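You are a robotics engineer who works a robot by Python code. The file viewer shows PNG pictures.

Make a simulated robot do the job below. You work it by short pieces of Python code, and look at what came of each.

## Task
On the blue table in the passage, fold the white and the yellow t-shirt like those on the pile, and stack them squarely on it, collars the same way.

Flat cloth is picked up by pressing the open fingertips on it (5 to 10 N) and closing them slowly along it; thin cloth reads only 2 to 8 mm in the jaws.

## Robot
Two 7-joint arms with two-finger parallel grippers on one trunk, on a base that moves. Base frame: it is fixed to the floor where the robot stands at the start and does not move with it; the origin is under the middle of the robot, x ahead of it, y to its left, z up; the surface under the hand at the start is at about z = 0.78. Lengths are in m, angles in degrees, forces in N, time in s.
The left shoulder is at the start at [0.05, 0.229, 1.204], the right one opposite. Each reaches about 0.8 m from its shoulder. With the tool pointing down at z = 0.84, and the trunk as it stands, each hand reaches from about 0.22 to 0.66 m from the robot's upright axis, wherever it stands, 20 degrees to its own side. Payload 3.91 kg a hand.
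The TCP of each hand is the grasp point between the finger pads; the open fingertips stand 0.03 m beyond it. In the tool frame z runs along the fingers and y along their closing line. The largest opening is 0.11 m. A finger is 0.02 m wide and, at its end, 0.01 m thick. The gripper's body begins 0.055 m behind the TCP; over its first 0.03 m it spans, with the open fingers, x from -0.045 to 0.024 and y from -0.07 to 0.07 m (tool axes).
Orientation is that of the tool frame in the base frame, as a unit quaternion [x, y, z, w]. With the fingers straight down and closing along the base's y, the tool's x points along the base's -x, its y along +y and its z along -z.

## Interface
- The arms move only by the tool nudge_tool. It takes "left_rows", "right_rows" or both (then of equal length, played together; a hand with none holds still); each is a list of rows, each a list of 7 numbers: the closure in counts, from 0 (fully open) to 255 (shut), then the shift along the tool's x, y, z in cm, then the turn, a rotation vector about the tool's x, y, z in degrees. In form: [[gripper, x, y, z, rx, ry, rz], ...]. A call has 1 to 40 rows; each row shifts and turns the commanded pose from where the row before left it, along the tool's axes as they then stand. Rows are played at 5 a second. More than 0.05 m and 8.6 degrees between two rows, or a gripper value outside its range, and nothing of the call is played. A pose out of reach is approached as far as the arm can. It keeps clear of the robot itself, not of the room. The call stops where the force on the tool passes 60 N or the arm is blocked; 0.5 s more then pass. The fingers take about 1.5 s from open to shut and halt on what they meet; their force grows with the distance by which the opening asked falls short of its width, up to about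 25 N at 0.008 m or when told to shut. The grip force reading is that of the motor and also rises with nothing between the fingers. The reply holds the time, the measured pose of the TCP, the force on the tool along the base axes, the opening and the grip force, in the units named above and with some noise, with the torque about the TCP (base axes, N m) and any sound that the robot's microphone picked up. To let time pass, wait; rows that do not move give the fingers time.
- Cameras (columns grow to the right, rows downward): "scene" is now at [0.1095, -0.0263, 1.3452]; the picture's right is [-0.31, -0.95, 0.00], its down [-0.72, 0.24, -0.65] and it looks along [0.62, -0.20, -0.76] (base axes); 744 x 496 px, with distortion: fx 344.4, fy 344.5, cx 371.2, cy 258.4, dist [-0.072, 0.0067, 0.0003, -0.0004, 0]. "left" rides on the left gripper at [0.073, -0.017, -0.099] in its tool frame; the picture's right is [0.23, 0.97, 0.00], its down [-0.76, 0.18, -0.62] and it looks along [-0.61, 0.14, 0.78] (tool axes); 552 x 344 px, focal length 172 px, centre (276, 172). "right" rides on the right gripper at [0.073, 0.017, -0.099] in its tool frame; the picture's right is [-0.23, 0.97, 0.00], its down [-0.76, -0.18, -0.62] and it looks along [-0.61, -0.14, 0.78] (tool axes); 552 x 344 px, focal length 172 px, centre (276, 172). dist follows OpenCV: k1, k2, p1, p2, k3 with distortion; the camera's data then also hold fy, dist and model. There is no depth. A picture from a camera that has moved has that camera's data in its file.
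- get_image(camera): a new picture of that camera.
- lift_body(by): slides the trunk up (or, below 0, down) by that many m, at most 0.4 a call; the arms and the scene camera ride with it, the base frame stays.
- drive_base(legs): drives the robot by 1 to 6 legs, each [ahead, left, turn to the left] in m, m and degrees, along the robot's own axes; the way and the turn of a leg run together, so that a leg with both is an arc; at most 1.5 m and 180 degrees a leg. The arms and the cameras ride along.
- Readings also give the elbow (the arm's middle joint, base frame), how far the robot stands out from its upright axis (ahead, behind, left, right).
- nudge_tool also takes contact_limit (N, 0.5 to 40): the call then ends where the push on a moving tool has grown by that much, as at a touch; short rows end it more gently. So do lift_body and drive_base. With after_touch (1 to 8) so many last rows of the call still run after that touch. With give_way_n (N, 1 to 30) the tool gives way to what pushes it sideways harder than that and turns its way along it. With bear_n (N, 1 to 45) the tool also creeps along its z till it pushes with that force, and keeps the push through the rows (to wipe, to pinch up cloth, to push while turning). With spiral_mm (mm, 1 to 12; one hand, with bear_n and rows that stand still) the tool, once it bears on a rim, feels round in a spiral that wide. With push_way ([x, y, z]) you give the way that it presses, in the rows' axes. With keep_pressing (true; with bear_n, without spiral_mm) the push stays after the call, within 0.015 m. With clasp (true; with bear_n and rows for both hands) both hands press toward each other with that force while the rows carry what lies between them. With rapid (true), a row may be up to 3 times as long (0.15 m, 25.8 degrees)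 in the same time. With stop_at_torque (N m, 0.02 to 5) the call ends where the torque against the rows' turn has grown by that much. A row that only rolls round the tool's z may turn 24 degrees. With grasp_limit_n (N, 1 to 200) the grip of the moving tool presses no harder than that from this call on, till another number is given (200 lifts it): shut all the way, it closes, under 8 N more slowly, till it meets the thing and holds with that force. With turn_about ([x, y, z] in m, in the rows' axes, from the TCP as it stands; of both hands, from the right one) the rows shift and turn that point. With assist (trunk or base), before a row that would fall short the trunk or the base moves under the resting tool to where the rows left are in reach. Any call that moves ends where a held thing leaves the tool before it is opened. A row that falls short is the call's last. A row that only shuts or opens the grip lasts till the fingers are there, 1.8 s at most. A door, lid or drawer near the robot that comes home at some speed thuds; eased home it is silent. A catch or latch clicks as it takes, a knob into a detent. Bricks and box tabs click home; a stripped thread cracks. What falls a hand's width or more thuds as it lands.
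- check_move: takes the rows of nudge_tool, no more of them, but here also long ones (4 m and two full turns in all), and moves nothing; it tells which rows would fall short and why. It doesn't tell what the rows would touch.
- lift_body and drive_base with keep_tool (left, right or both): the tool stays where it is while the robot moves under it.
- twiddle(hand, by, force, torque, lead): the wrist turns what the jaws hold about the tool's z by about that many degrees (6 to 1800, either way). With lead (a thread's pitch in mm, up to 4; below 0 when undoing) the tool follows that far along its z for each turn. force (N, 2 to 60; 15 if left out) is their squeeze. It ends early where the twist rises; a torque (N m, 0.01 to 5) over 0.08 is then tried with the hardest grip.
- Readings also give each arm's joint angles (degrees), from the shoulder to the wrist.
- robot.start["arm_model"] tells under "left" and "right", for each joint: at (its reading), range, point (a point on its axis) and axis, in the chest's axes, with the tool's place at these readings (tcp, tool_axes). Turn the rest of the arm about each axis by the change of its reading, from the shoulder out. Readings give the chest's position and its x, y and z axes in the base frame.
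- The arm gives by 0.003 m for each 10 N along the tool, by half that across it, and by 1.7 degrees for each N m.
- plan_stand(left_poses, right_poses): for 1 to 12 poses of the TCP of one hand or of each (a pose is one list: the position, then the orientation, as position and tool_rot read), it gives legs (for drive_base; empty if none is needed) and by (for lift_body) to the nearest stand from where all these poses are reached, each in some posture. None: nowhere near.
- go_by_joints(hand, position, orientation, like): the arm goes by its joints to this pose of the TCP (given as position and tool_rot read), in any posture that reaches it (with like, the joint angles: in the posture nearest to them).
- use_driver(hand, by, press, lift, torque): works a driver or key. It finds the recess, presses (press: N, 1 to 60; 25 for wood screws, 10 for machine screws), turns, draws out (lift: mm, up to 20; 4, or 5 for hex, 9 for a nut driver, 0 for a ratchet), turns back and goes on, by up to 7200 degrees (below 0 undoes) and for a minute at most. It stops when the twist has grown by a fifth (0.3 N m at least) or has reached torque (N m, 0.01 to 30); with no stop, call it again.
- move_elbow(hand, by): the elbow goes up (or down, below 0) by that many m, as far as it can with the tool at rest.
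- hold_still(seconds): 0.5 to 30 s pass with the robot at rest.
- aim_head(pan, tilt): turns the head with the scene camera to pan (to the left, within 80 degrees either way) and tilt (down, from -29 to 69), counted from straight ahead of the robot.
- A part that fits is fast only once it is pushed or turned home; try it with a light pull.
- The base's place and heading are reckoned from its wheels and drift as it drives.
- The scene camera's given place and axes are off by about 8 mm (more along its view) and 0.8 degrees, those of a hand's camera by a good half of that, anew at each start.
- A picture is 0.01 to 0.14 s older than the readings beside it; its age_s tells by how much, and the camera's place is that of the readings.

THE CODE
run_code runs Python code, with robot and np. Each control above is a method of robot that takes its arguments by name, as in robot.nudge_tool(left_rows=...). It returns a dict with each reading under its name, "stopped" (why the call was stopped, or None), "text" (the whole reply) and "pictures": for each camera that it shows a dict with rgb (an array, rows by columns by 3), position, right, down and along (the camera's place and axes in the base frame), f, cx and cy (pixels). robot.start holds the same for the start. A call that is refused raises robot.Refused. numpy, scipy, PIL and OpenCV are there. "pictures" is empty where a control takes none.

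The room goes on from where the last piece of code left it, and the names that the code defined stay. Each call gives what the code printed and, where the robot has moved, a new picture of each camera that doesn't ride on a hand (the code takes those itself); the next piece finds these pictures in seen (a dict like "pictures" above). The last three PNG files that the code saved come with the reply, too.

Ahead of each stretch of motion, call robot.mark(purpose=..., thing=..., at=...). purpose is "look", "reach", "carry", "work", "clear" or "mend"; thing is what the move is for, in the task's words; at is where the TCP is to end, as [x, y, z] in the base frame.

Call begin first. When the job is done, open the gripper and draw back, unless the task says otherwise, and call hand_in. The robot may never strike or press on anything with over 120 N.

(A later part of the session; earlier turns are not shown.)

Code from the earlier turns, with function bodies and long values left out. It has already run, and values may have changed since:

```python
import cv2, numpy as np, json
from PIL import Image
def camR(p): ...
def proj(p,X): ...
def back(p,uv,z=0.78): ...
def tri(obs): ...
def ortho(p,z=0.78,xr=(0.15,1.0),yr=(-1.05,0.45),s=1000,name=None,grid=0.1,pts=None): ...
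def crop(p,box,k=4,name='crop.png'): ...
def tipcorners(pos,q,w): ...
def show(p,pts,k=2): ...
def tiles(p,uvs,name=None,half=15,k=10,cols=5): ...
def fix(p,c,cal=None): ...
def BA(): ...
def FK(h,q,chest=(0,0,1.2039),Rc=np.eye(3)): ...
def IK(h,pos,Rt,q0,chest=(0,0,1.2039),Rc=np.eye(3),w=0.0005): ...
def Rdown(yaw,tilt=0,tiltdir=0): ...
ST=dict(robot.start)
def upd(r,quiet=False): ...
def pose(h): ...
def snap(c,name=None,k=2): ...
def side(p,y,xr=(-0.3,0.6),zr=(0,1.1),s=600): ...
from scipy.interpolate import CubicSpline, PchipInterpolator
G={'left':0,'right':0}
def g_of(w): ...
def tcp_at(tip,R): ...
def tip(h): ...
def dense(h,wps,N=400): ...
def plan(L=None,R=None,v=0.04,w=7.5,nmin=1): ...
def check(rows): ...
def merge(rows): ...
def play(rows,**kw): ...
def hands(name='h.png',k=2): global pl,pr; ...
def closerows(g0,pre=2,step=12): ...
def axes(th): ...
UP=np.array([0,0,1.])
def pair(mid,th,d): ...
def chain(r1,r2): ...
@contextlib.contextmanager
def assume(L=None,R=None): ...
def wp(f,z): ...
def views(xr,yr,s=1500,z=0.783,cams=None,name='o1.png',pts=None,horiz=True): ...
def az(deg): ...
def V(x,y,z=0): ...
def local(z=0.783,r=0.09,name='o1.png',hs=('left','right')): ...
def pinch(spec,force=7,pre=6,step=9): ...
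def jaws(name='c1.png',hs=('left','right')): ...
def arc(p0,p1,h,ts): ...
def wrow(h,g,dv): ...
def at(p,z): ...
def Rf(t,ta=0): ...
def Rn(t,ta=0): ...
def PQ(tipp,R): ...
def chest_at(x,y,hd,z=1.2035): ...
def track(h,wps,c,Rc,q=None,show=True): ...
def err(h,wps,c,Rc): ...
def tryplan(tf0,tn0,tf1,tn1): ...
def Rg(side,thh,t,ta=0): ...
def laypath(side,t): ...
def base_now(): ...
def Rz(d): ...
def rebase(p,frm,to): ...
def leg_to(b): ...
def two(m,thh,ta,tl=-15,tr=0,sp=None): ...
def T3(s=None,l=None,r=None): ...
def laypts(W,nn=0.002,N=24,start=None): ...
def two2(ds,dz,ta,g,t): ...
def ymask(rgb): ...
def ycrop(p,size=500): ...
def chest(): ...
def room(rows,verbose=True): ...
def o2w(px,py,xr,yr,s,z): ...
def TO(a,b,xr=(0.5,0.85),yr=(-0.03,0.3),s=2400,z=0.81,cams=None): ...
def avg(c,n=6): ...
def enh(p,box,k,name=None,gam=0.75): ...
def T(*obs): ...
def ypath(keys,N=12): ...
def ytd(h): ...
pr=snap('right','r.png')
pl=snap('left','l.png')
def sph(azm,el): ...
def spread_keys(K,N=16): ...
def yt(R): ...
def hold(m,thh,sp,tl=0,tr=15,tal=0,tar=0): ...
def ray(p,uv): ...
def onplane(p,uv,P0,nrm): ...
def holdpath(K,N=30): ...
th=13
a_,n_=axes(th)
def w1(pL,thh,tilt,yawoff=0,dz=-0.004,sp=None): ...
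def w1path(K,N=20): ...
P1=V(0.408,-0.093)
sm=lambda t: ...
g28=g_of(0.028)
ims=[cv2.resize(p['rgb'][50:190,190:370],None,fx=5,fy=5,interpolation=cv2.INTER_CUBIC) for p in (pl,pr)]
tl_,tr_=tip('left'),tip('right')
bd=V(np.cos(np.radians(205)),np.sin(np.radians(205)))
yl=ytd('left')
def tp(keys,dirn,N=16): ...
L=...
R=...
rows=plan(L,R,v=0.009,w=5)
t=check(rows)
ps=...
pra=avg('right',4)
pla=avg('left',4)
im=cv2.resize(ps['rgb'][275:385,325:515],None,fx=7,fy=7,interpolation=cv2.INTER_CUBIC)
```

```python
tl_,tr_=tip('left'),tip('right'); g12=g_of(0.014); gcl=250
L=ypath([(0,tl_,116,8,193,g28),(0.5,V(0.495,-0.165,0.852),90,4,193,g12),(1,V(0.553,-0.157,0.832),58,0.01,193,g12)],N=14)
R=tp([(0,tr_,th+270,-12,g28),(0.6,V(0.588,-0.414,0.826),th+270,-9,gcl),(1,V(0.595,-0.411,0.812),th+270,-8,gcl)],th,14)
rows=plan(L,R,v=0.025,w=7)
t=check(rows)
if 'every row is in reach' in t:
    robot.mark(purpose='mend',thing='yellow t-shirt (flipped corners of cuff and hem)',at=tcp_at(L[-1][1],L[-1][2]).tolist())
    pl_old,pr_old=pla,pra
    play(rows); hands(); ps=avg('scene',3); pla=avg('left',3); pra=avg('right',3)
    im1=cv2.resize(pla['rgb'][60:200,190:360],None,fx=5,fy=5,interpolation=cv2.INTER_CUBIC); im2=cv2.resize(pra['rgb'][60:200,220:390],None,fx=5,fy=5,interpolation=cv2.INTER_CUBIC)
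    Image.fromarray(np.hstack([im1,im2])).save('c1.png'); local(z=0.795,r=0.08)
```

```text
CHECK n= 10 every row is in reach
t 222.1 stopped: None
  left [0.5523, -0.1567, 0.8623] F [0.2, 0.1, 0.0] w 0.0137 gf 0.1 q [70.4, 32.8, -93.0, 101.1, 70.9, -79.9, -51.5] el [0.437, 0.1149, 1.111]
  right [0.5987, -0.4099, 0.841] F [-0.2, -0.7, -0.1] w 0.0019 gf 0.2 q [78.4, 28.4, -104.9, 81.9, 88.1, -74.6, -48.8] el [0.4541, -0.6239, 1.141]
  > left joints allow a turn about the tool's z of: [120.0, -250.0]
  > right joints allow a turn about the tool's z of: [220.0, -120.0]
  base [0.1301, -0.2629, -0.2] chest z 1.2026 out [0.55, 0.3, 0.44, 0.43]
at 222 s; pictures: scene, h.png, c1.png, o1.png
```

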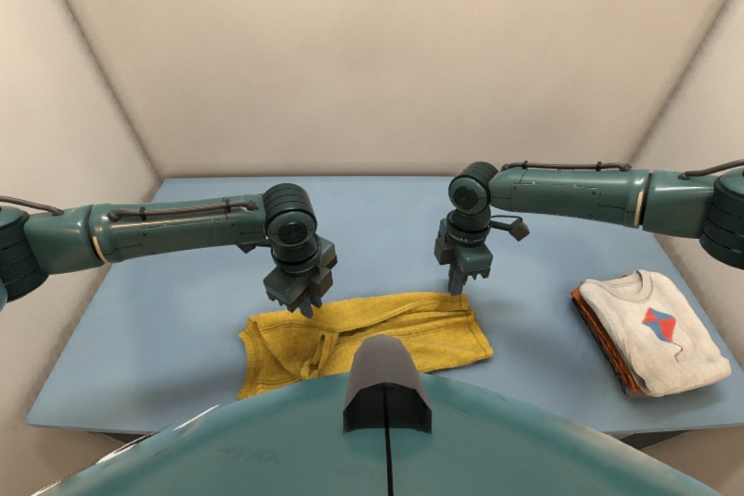

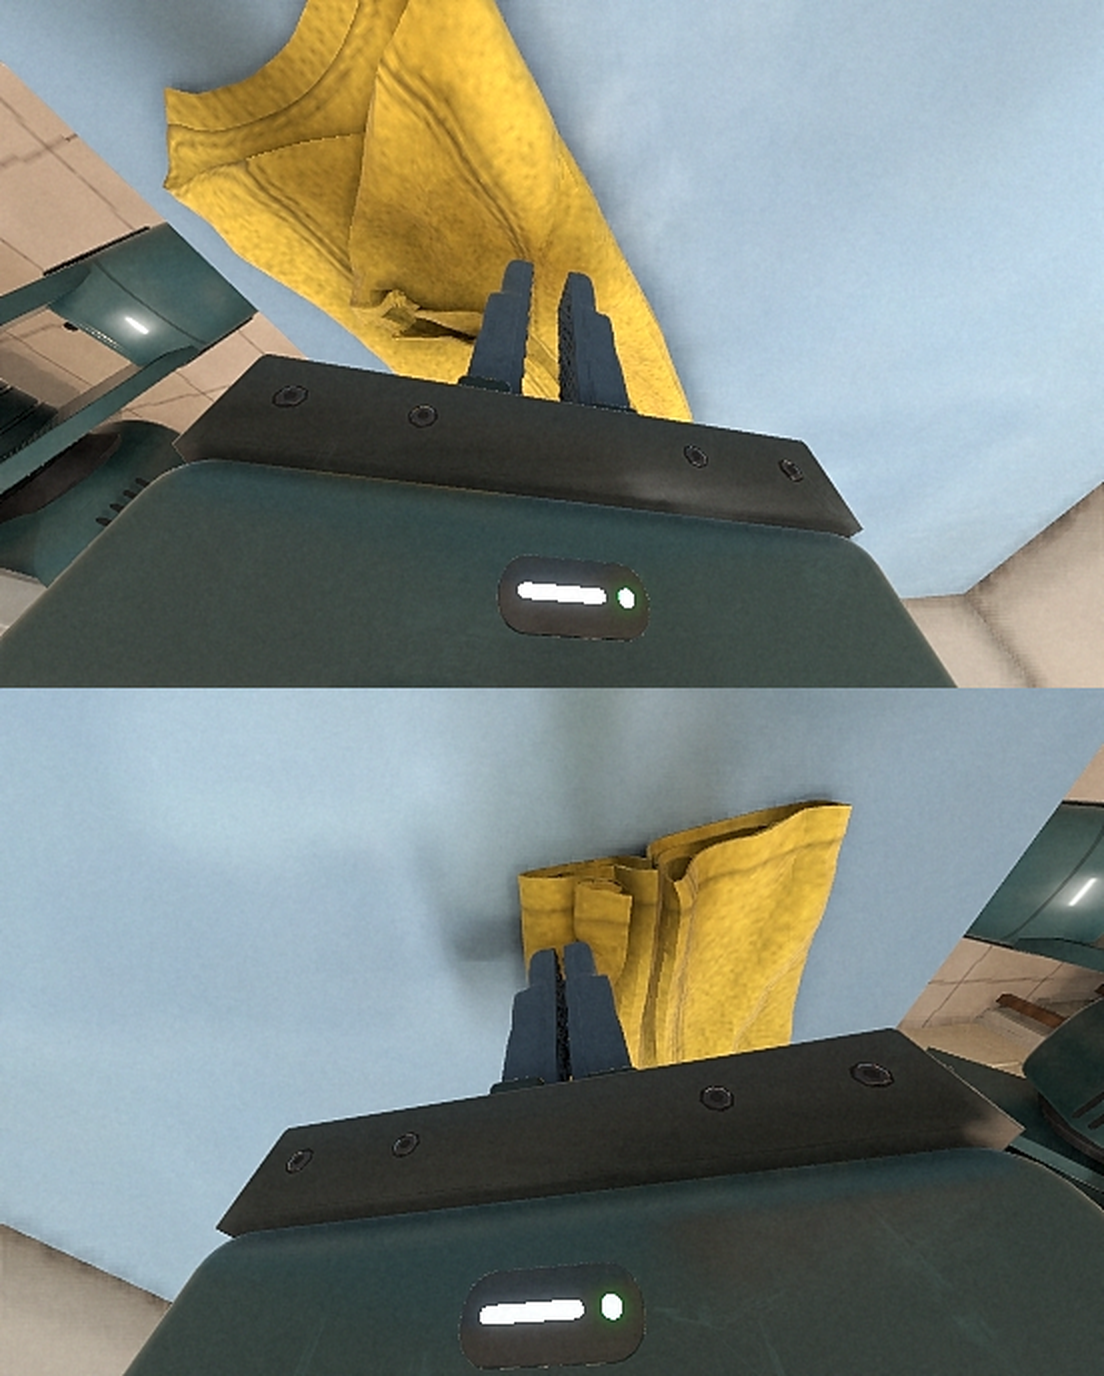

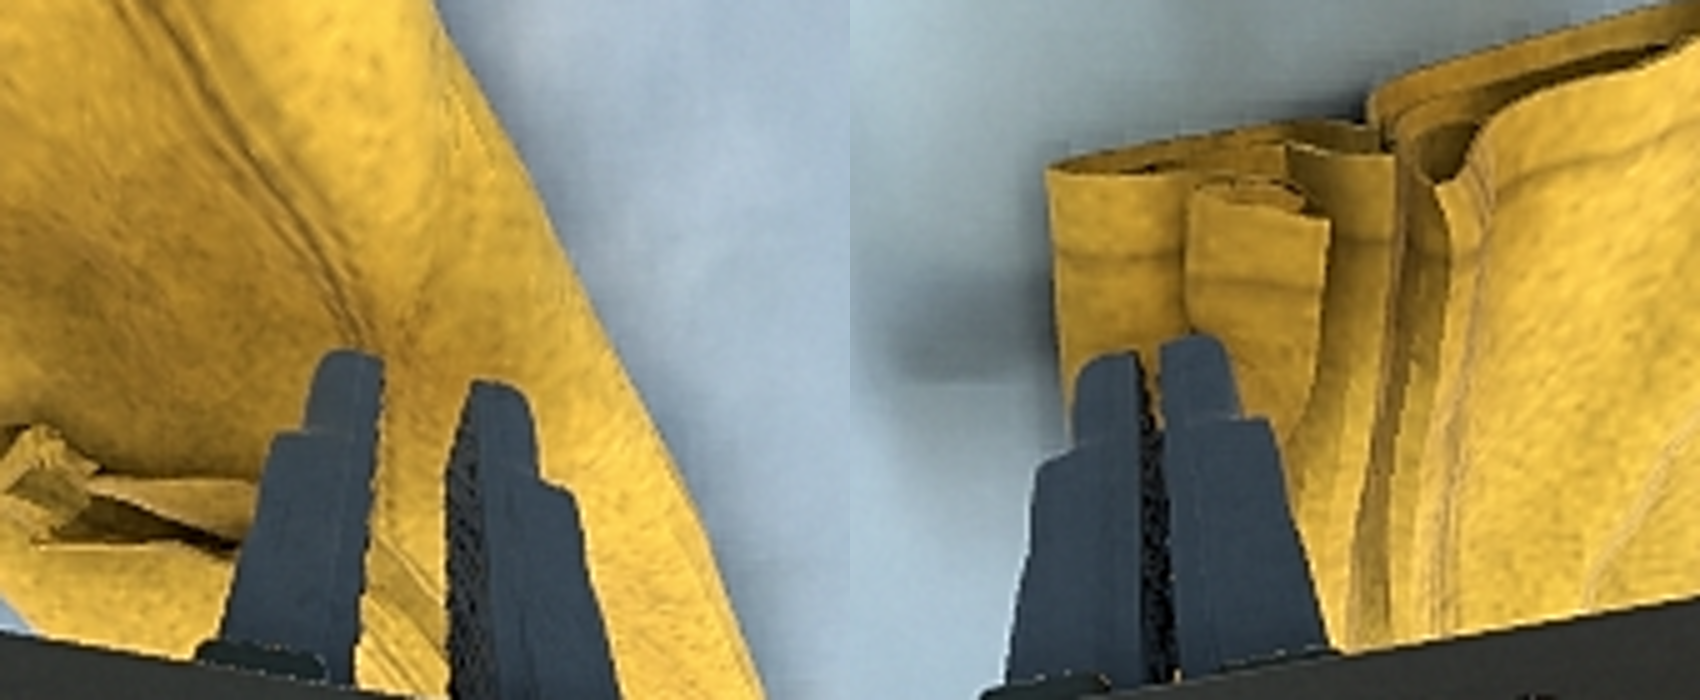

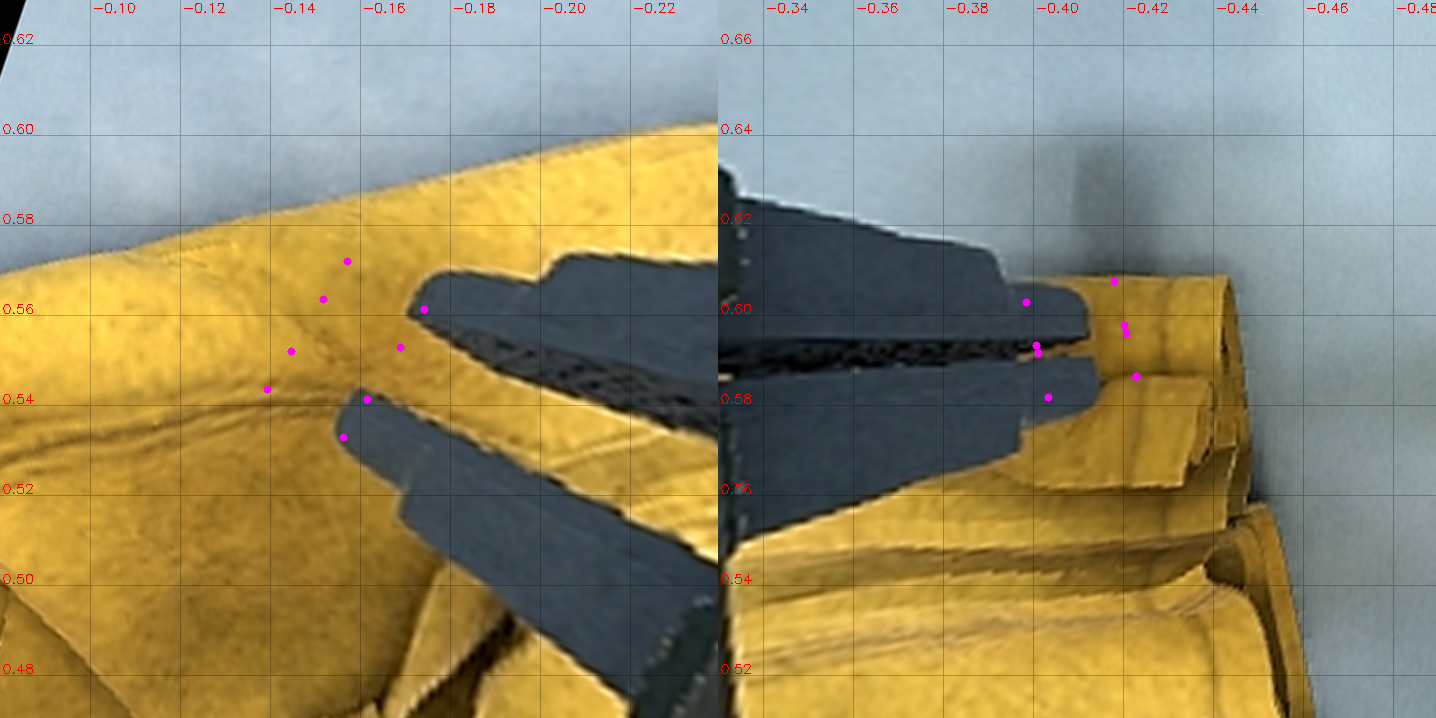

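```python
F={'far corner':((209.3,115.6),(259.2,93.0)),'tail edge':((233.9,120.2),(288.8,98.0)),'apex':((258.7,123.6),(315.4,103.4)),'ridge':((266.7,112.7),(328.4,90.8)),'flap1 edge':((273.9,118.1),(337,97.2)),'near corner':((346.7,84.6),(425.3,58.8))}
for k,(u0,u1) in F.items(): print(k,T((pr_old,u0),(pra,u1)))
o=lambda x,y:(240+x/7-0.43,70+y/7-0.43)
print('cuff top corner',T((pl_old,o(360,296)),(pla,(351/2,304/2))))
print('cuff mid',T((pl_old,o(585,370)),(pla,(190+55/5,60+428/5))))
print('cuff low-layer corner',T((pl_old,o(372,425)),(pla,(190+32/5,60+543/5))))
im=cv2.resize(ps['rgb'][300:400,230:370],None,fx=9,fy=9,interpolation=cv2.INTER_CUBIC); im=np.clip((im.astype(float)-10)*1.3,0,255).astype(np.uint8); Image.fromarray(im).save('c3.png')
```

```text
far corner (array([ 0.608, -0.441,  0.782]), [[0.1, 0.1], [-0.0, -0.1]])
tail edge (array([ 0.585, -0.438,  0.794]), [[0.0, -0.0], [-0.0, -0.0]])
apex (array([ 0.562, -0.433,  0.794]), [[0.0, 0.0], [-0.0, -0.1]])
ridge (array([ 0.554, -0.444,  0.798]), [[0.2, 0.5], [-0.1, -0.6]])
flap1 edge (array([ 0.548, -0.44 ,  0.803]), [[0.2, 0.5], [-0.1, -0.6]])
near corner (array([ 0.475, -0.463,  0.793]), [[0.1, 0.5], [-0.0, -0.6]])
cuff top corner (array([ 0.436, -0.158,  0.793]), [[4.2, -6.4], [3.8, 5.4]])
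cuff mid (array([ 0.469, -0.152,  0.793]), [[-0.4, 0.6], [-0.4, -0.5]])
cuff low-layer corner (array([ 0.45 , -0.176,  0.8  ]), [[0.3, -0.6], [0.3, 0.5]])
at 222 s; pictures: c3.png
```

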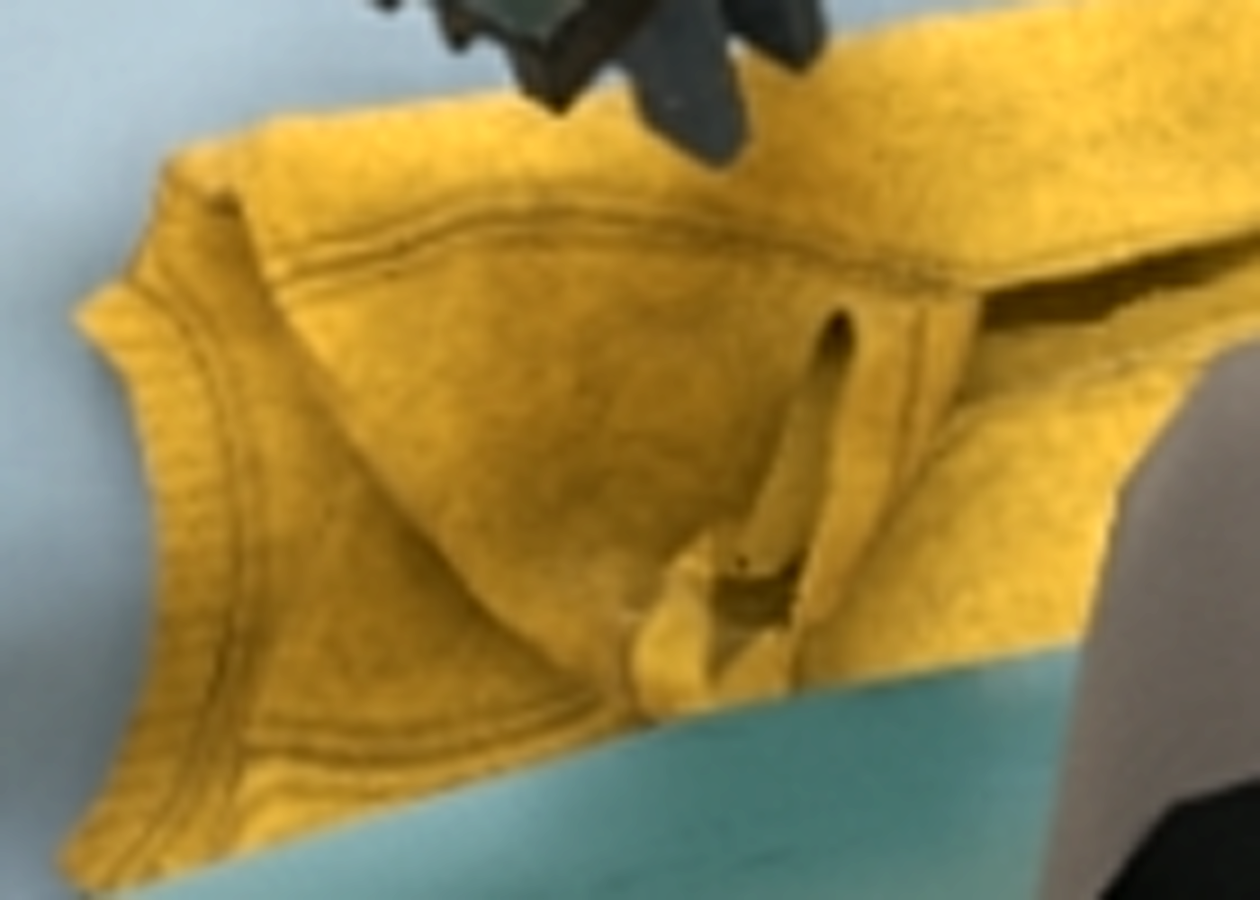

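```python
for nm,uv in dict(free_top=(322.3,334.0),fold_top=(338.2,332.3),free_low=(312.3,361.8),fold_low=(318.4,369.6),mid_bump=(308,359)).items(): print(nm,back(ps,uv,0.802).round(3),back(ps,uv,0.795).round(3))
print('corner',T((pl_old,o(655,715)),(ps,(322.3,334.0))))
print('armpit',T((pl_old,o(580,795)),(ps,(338.2,332.3))))
print(proj(ps,tip('left')))
```

```text
free_top [ 0.516 -0.172  0.802] [ 0.519 -0.171  0.795]
fold_top [ 0.519 -0.199  0.802] [ 0.523 -0.199  0.795]
free_low [ 0.465 -0.16   0.802] [ 0.468 -0.159  0.795]
fold_low [ 0.452 -0.171  0.802] [ 0.455 -0.17   0.795]
mid_bump [ 0.47  -0.152  0.802] [ 0.473 -0.151  0.795]
corner (array([ 0.507, -0.175,  0.819]), [[-0.2, -0.1], [-0.0, -0.1]])
armpit (array([ 0.519, -0.199,  0.805]), [[-1.0, -0.8], [-0.2, -0.8]])
[313.303 306.566]
at 222 s; pictures: none, as the robot has not moved
```

```python
tl_,tr_=tip('left'),tip('right')
L=ypath([(0,tl_,58,0.01,0,g12),(0.28,V(0.510,-0.143,0.812),62,0.01,0,g12),(0.42,V(0.503,-0.156,0.805),62,0.01,0,g12),(0.65,V(0.497,-0.19,0.806),60,0.01,0,g12),(0.85,V(0.492,-0.226,0.807),56,0.01,0,g12),(1,V(0.494,-0.243,0.83),52,0.01,0,g12)],N=24)
R=tp([(0,tr_,th+270,-8,gcl),(0.5,V(0.5985,-0.42,0.80),th+267,-8,gcl),(1,V(0.598,-0.421,0.7885),th+267,-8,gcl)],th,10)
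rows=plan(L,R,v=0.013,w=6)
t=check(rows)
if 'every row is in reach' in t:
    robot.mark(purpose='mend',thing='yellow t-shirt (smooth the flipped corners)',at=tcp_at(L[-1][1],L[-1][2]).tolist())
    play(rows); hands(); ps=avg('scene',3)
    im1=cv2.resize(ps['rgb'][300:400,250:370],None,fx=7,fy=7,interpolation=cv2.INTER_CUBIC); im2=cv2.resize(pr['rgb'][80:220,220:390],None,fx=5,fy=5,interpolation=cv2.INTER_CUBIC)
    Image.fromarray(np.hstack([im1,im2])).save('c1.png'); print(tip('right'))
```

```text
CHECK n= 14 every row is in reach
t 225.4 stopped: None
  left [0.4944, -0.2434, 0.8596] F [0.4, 0.1, -0.2] w 0.0137 gf 0.1 q [68.4, 19.9, -94.9, 103.8, 67.4, -83.5, -41.5] el [0.4579, 0.0511, 1.092]
  right [0.6026, -0.4198, 0.8189] F [-0.1, -0.6, -0.3] w 0.0019 gf 0.1 q [76.0, 28.3, -105.2, 78.9, 86.8, -72.6, -48.2] el [0.4509, -0.6239, 1.13]
  > left joints allow a turn about the tool's z of: [130.0, -240.0]
  > right joints allow a turn about the tool's z of: [220.0, -120.0]
  base [0.1301, -0.2629, -0.2] chest z 1.2033 out [0.55, 0.3, 0.37, 0.43]
[ 0.599 -0.421  0.789]
at 225 s; pictures: scene, h.png, c1.png
```

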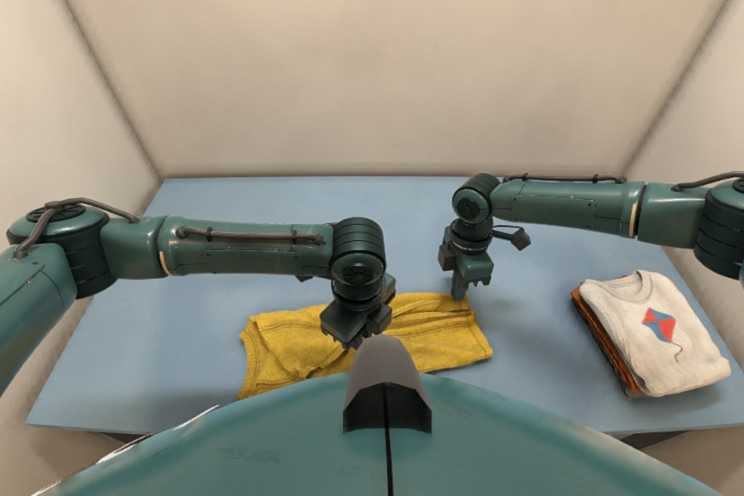

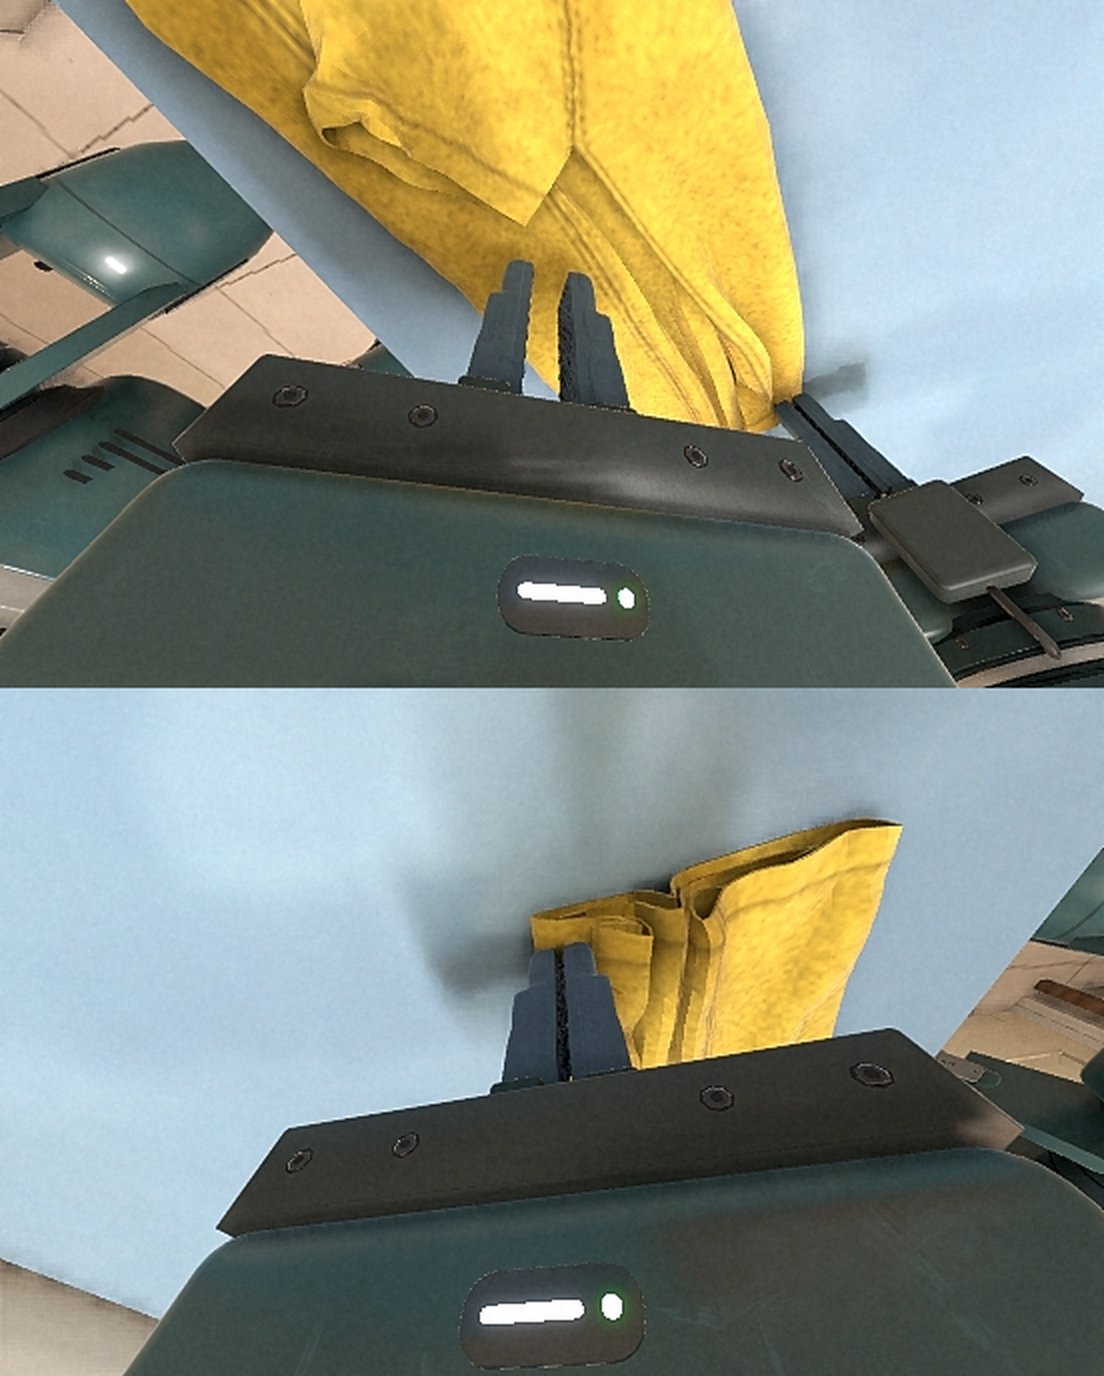

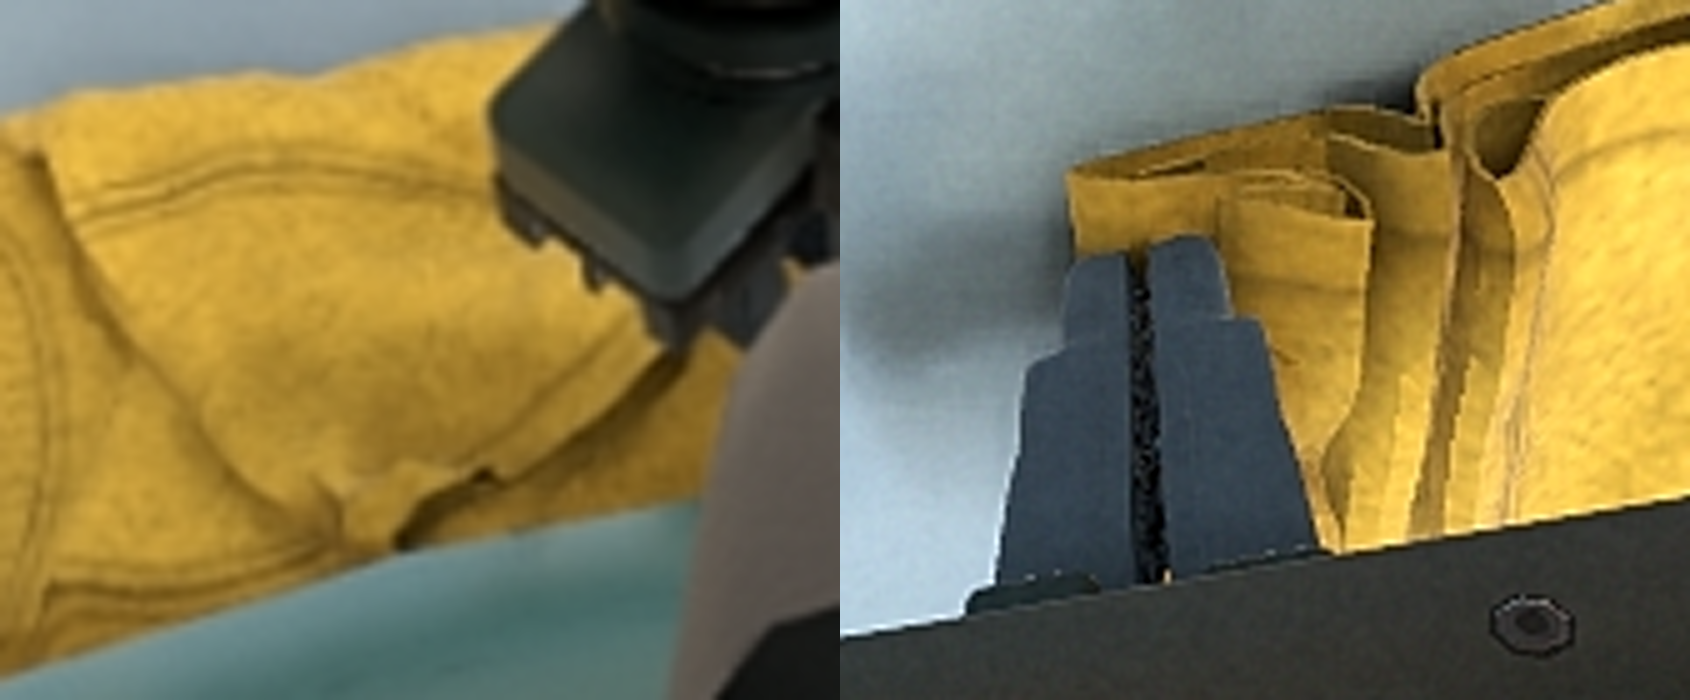

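```python
nn=axes(8)[1]
gs=np.linspace(gcl,g_of(0.058),8)[1:]
rr=[wrow('right',gcl,-UP*0.003)]+[wrow('right',gcl,[0,0,0])]*3+[wrow('right',int(round(g)),-nn*0.008/7) for g in gs]+[wrow('right',int(round(gs[-1])),[0,0,0])]
robot.mark(purpose='mend',thing='yellow t-shirt (spread the hem corner flat)',at=(pose('right')[0]-nn*0.008-UP*0.004).tolist())
play({'right_rows':rr},bear_n=3)
hands(); ps=avg('scene',3)
im1=cv2.resize(ps['rgb'][275:375,390:510],None,fx=7,fy=7,interpolation=cv2.INTER_CUBIC); im2=cv2.resize(pr['rgb'][70:210,210:390],None,fx=5,fy=5,interpolation=cv2.INTER_CUBIC)
Image.fromarray(np.hstack([im1,im2])).save('c1.png'); print(tip('right'))
```

```text
t 227.9 stopped: None
  left [0.4944, -0.2432, 0.8593] F [0.4, 0.1, -0.1] w 0.0137 gf 0.1 q [68.4, 19.9, -94.9, 103.8, 67.4, -83.5, -41.5] el [0.4579, 0.0511, 1.092]
  right [0.5932, -0.4214, 0.8125] F [-3.7, -0.7, 3.6] w 0.0567 gf 0.1 q [75.2, 29.4, -105.5, 81.0, 85.5, -71.7, -46.7] el [0.4479, -0.629, 1.127]
  > right joints allow a turn about the tool's z of: [220.0, -120.0]
  base [0.1302, -0.2629, -0.2] chest z 1.2032 out [0.54, 0.3, 0.37, 0.44]
[ 0.589 -0.422  0.783]
at 228 s; pictures: scene, h.png, c1.png
```

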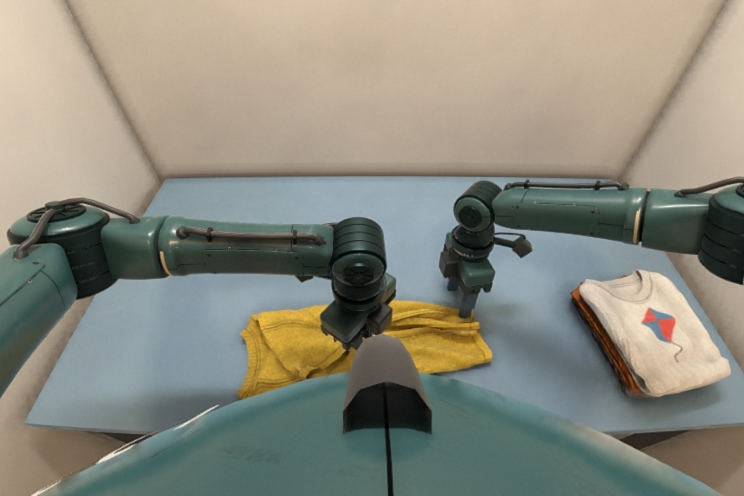

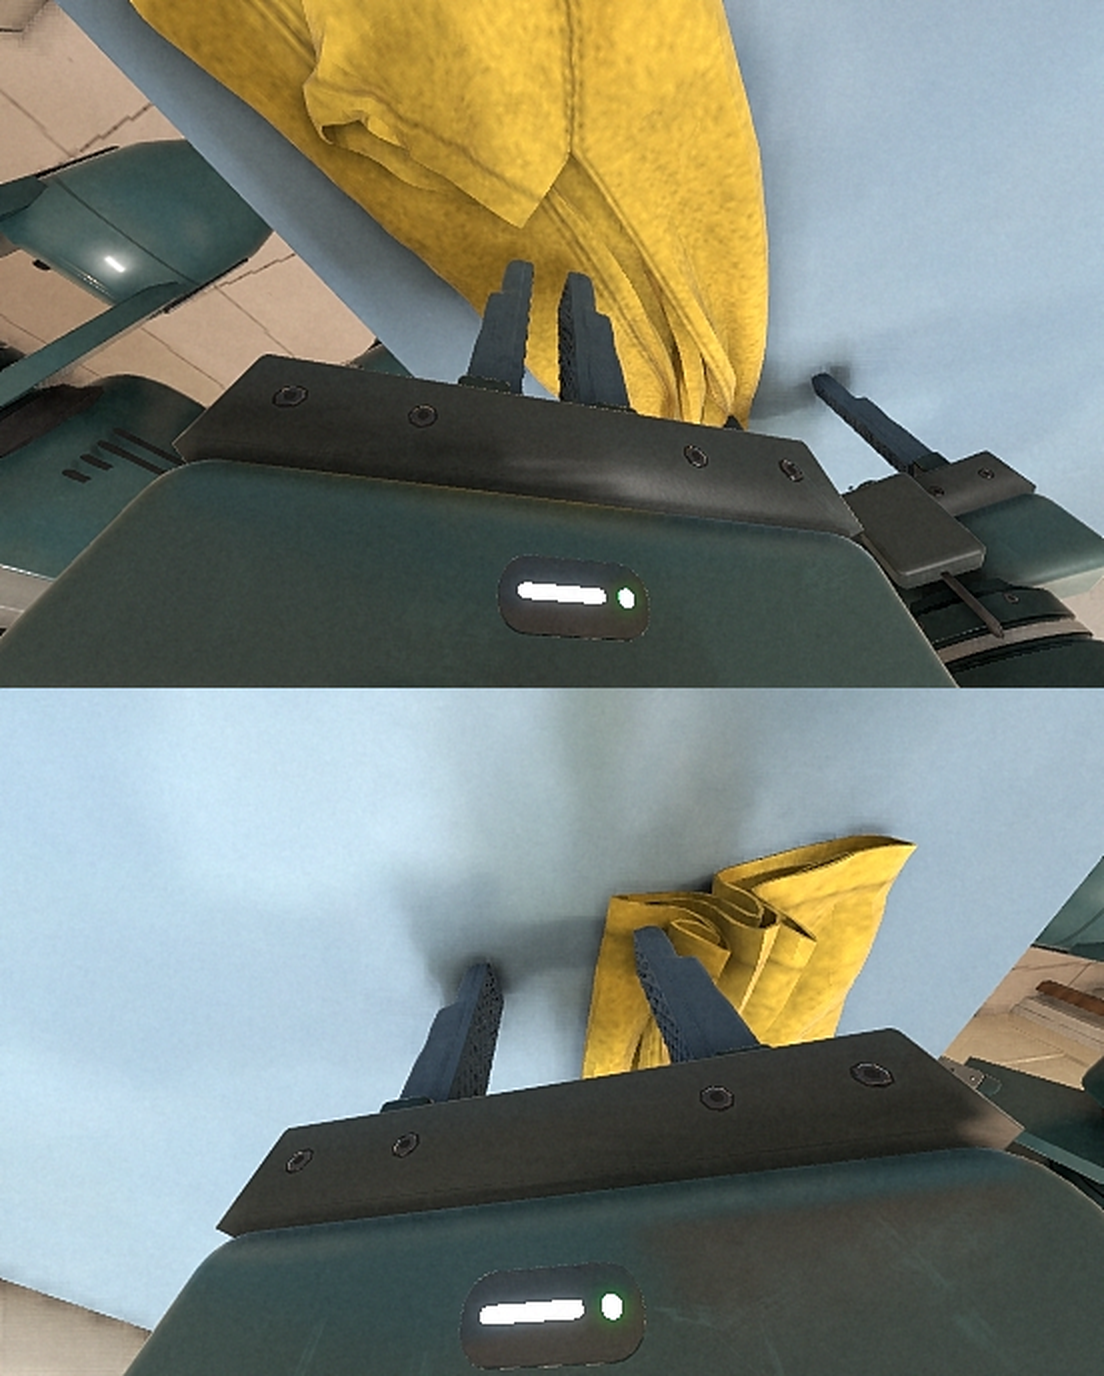

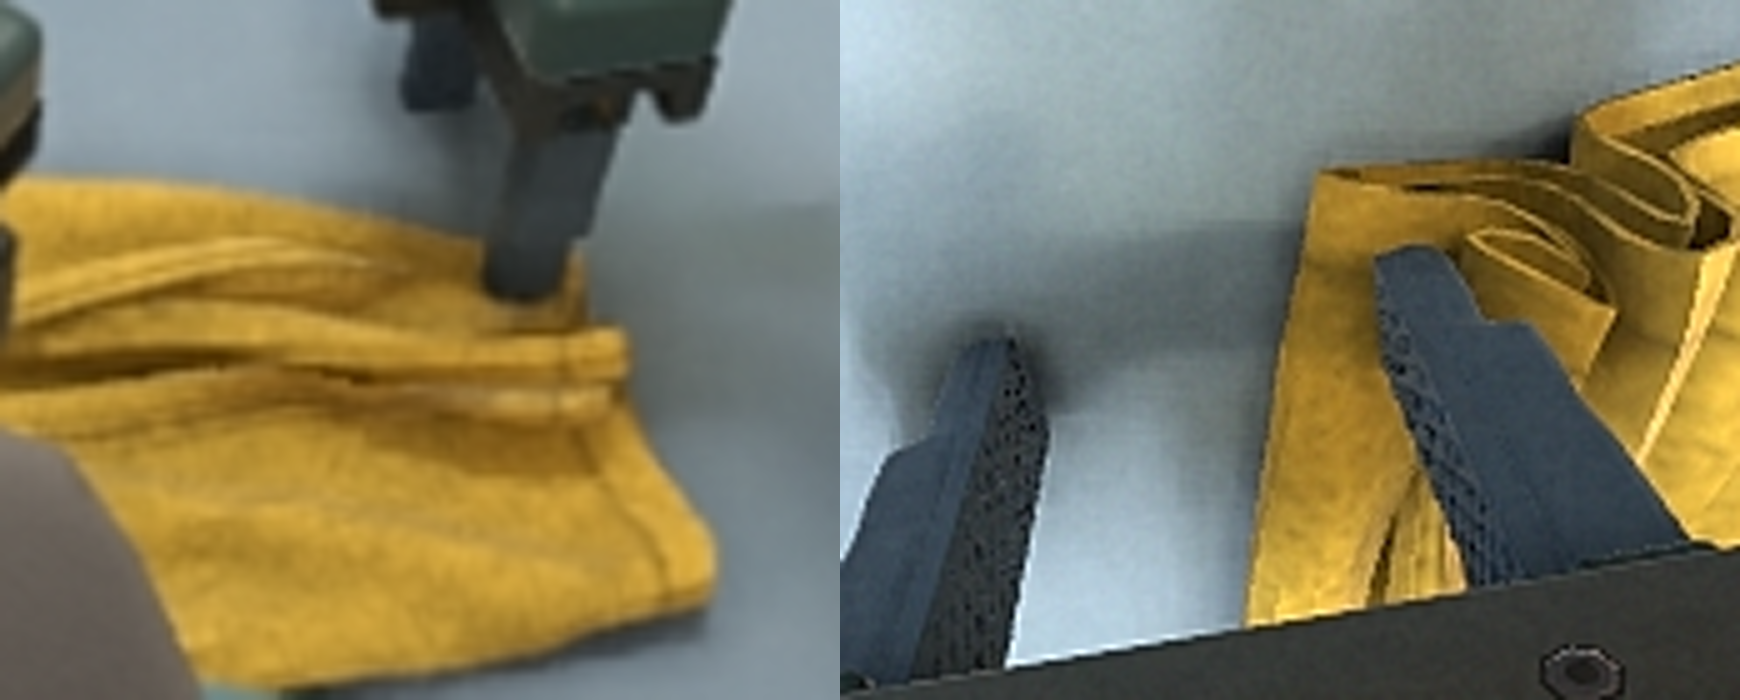

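```python
p_,R_=pose('right'); w=ST['right_grip_width']
sgn=-np.sign(R_[:,1]@nn); off=np.array([0,sgn*(w/2+0.005),0]); nf=tip('right')+R_@off; print('near fingertip',nf)
Rw=[]
for t in (0.25,0.5,0.75,1):
    Rt=Rdown(th+267,-8+12*t,th); Rw.append((t,nf+nn*0.002*t-UP*0.003*t-Rt@off,Rt,G['right']))
rows=plan(None,Rw,v=0.02,w=5)
robot.mark(purpose='mend',thing='yellow t-shirt (draw the pleat out of the hem)',at=(tcp_at(Rw[-1][1],Rw[-1][2])+nn*0.052).tolist())
play(rows)
g=G['right']
rr=[wrow('right',g,[0,0,0])]*3+[wrow('right',g,nn*d) for d in (0.003,0.006,0.008,0.008,0.008,0.008,0.006,0.004)]
play({'right_rows':rr},bear_n=3)
hands(); ps=avg('scene',3)
im1=cv2.resize(ps['rgb'][275:375,390:510],None,fx=7,fy=7,interpolation=cv2.INTER_CUBIC); im2=cv2.resize(pr['rgb'][40:180,280:500],None,fx=5,fy=5,interpolation=cv2.INTER_CUBIC)
Image.fromarray(np.hstack([im1,im2])).save('c1.png'); print(tip('right'))
```

```text
near fingertip [ 0.557 -0.428  0.787]
t 229.4 stopped: None
  left [0.4945, -0.2434, 0.8595] F [0.5, 0.1, 0.0] w 0.0137 gf 0.1 q [68.4, 19.9, -94.9, 103.8, 67.4, -83.5, -41.5] el [0.4579, 0.0511, 1.092]
  right [0.59, -0.4226, 0.8168] F [0.0, -0.5, 0.4] w 0.0575 gf 0.1 q [75.7, 35.1, -106.8, 92.7, 72.6, -63.8, -36.4] el [0.433, -0.6559, 1.1319]
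  > right joints allow a turn about the tool's z of: [260.0, -140.0]
  base [0.1301, -0.2629, -0.2] chest z 1.2033 out [0.52, 0.3, 0.37, 0.46]
t 232.0 stopped: None
  left [0.4944, -0.2434, 0.8595] F [0.6, 0.0, 0.0] w 0.0137 gf 0.1 q [68.4, 19.9, -94.9, 103.8, 67.4, -83.5, -41.5] el [0.4579, 0.0511, 1.092]
  right [0.6406, -0.4153, 0.8151] F [-0.9, -0.4, 2.0] w 0.0578 gf 0.0 q [74.8, 29.0, -103.7, 78.7, 77.6, -64.0, -45.7] el [0.448, -0.6271, 1.1249]
  > right joints allow a turn about the tool's z of: [220.0, -120.0]
  base [0.1301, -0.2629, -0.2] chest z 1.2033 out [0.57, 0.3, 0.37, 0.43]
[ 0.643 -0.415  0.785]
at 232 s; pictures: scene, h.png, c1.png
```

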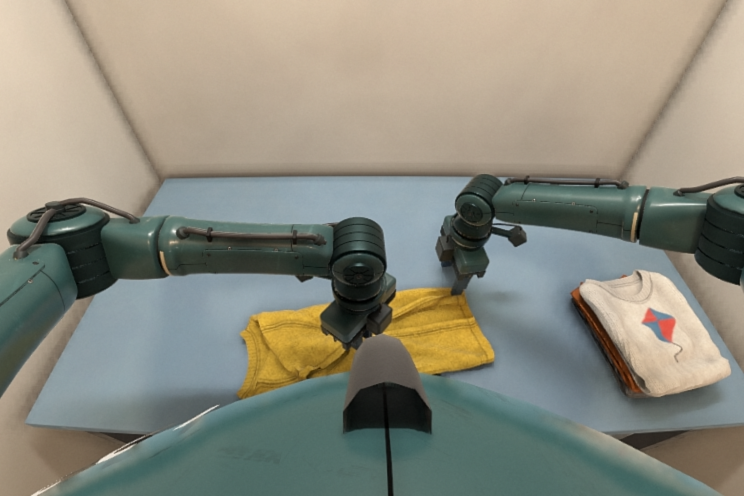

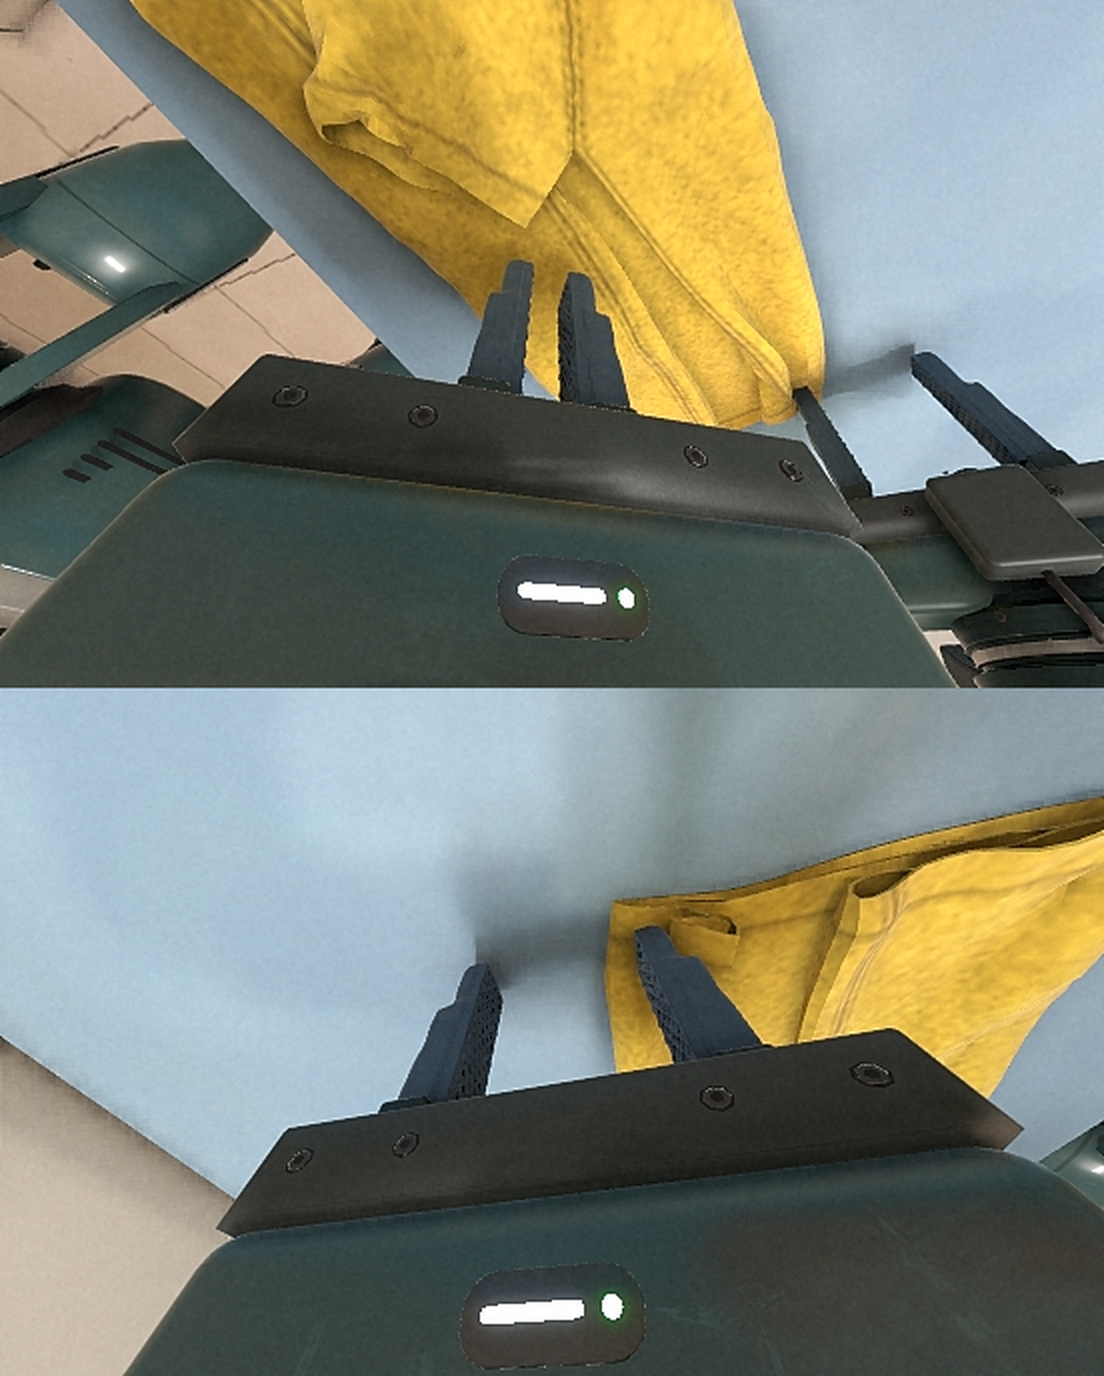

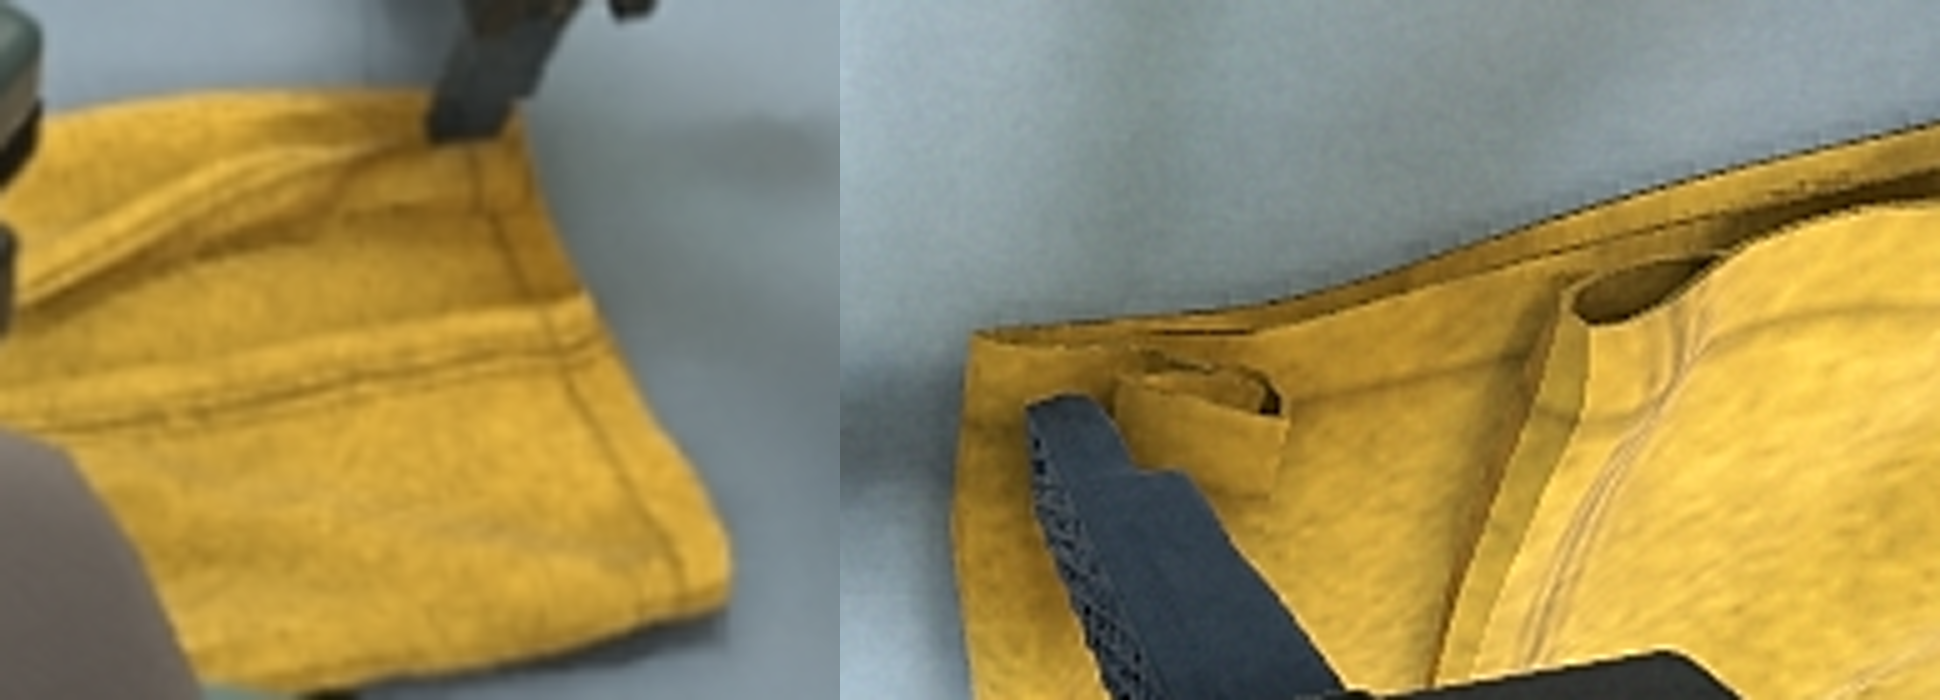

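```python
g36=g_of(0.036); gq=G['right']
tr_=tip('right'); yr_=ytd('right'); print(yr_)
# the lift-off arc of the right hand
R1=[(t,tr_-nn*dx+UP*dz,Rdown(th+267,4,th),gq) for t,dx,dz in [(0.12,0.003,0.004),(0.25,0.006,0.010),(0.42,0.013,0.017),(0.6,0.024,0.021),(0.8,0.038,0.022),(1,0.052,0.028)]]
rows1=plan(None,R1,v=0.007,w=5); check(rows1)
HL=V(0.610,-0.413); HR=V(0.490,-0.432)
c,Rc=chest()
for s,z,ta in [(0,0.785,0),(0.08,0.87,0),(0.165,0.90,-5),(0.25,0.87,-8),(0.33,0.806,-10)]:
    ql=track('left',[(at(HL-a_*s,z),Rf(-3,ta))],c,Rc); qr=track('right',[(at(HR-a_*s,z),Rn(15,ta))],c,Rc,q=[75,30,-104,80,77,-64,40])
```

```text
(np.float64(279.90436083729264), np.float64(3.78439166124447), np.float64(14.817987361730694))
CHECK n= 10 every row is in reach
@contextlib.contextmanager
   left [ 0.61  -0.413  0.785] err 1.64 [  66  -20  -90   35   72  -76 -110] elbow [ 0.439 -0.16   1.086]
   right [ 0.49  -0.432  0.785] err 0.00 [  64   50 -105  122   41  -66   72] elbow [ 0.369 -0.718  1.105]
   left [ 0.592 -0.335  0.87 ] err 0.00 [ 75  -1 -89  67  78 -85 -98] elbow [ 0.479 -0.061  1.121]
   right [ 0.472 -0.354  0.87 ] err 0.00 [  74   37 -101  130   52  -81   85] elbow [ 0.427 -0.664  1.128]
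   left [ 0.573 -0.252  0.9  ] err 0.00 [ 76  19 -87  92  80 -84 -95] elbow [0.471 0.049 1.132]
   right [ 0.453 -0.271  0.9  ] err 0.00 [  79   15 -100  123   60  -92   97] elbow [ 0.478 -0.553  1.144]
   left [ 0.554 -0.169  0.87 ] err 0.00 [  73   36  -90  104   78  -76 -100] elbow [0.431 0.133 1.126]
   right [ 0.434 -0.188  0.87 ] err 0.00 [  76   -4 -103  107   59  -94  101] elbow [ 0.476 -0.451  1.123]
   left [ 0.536 -0.091  0.806] err 0.00 [  67   49  -95  105   75  -64 -109] elbow [0.381 0.186 1.117]
   right [ 0.416 -0.11   0.806] err 0.00 [  65  -20 -108   84   53  -91   97] elbow [ 0.435 -0.37   1.077]
at 232 s; pictures: scene
```

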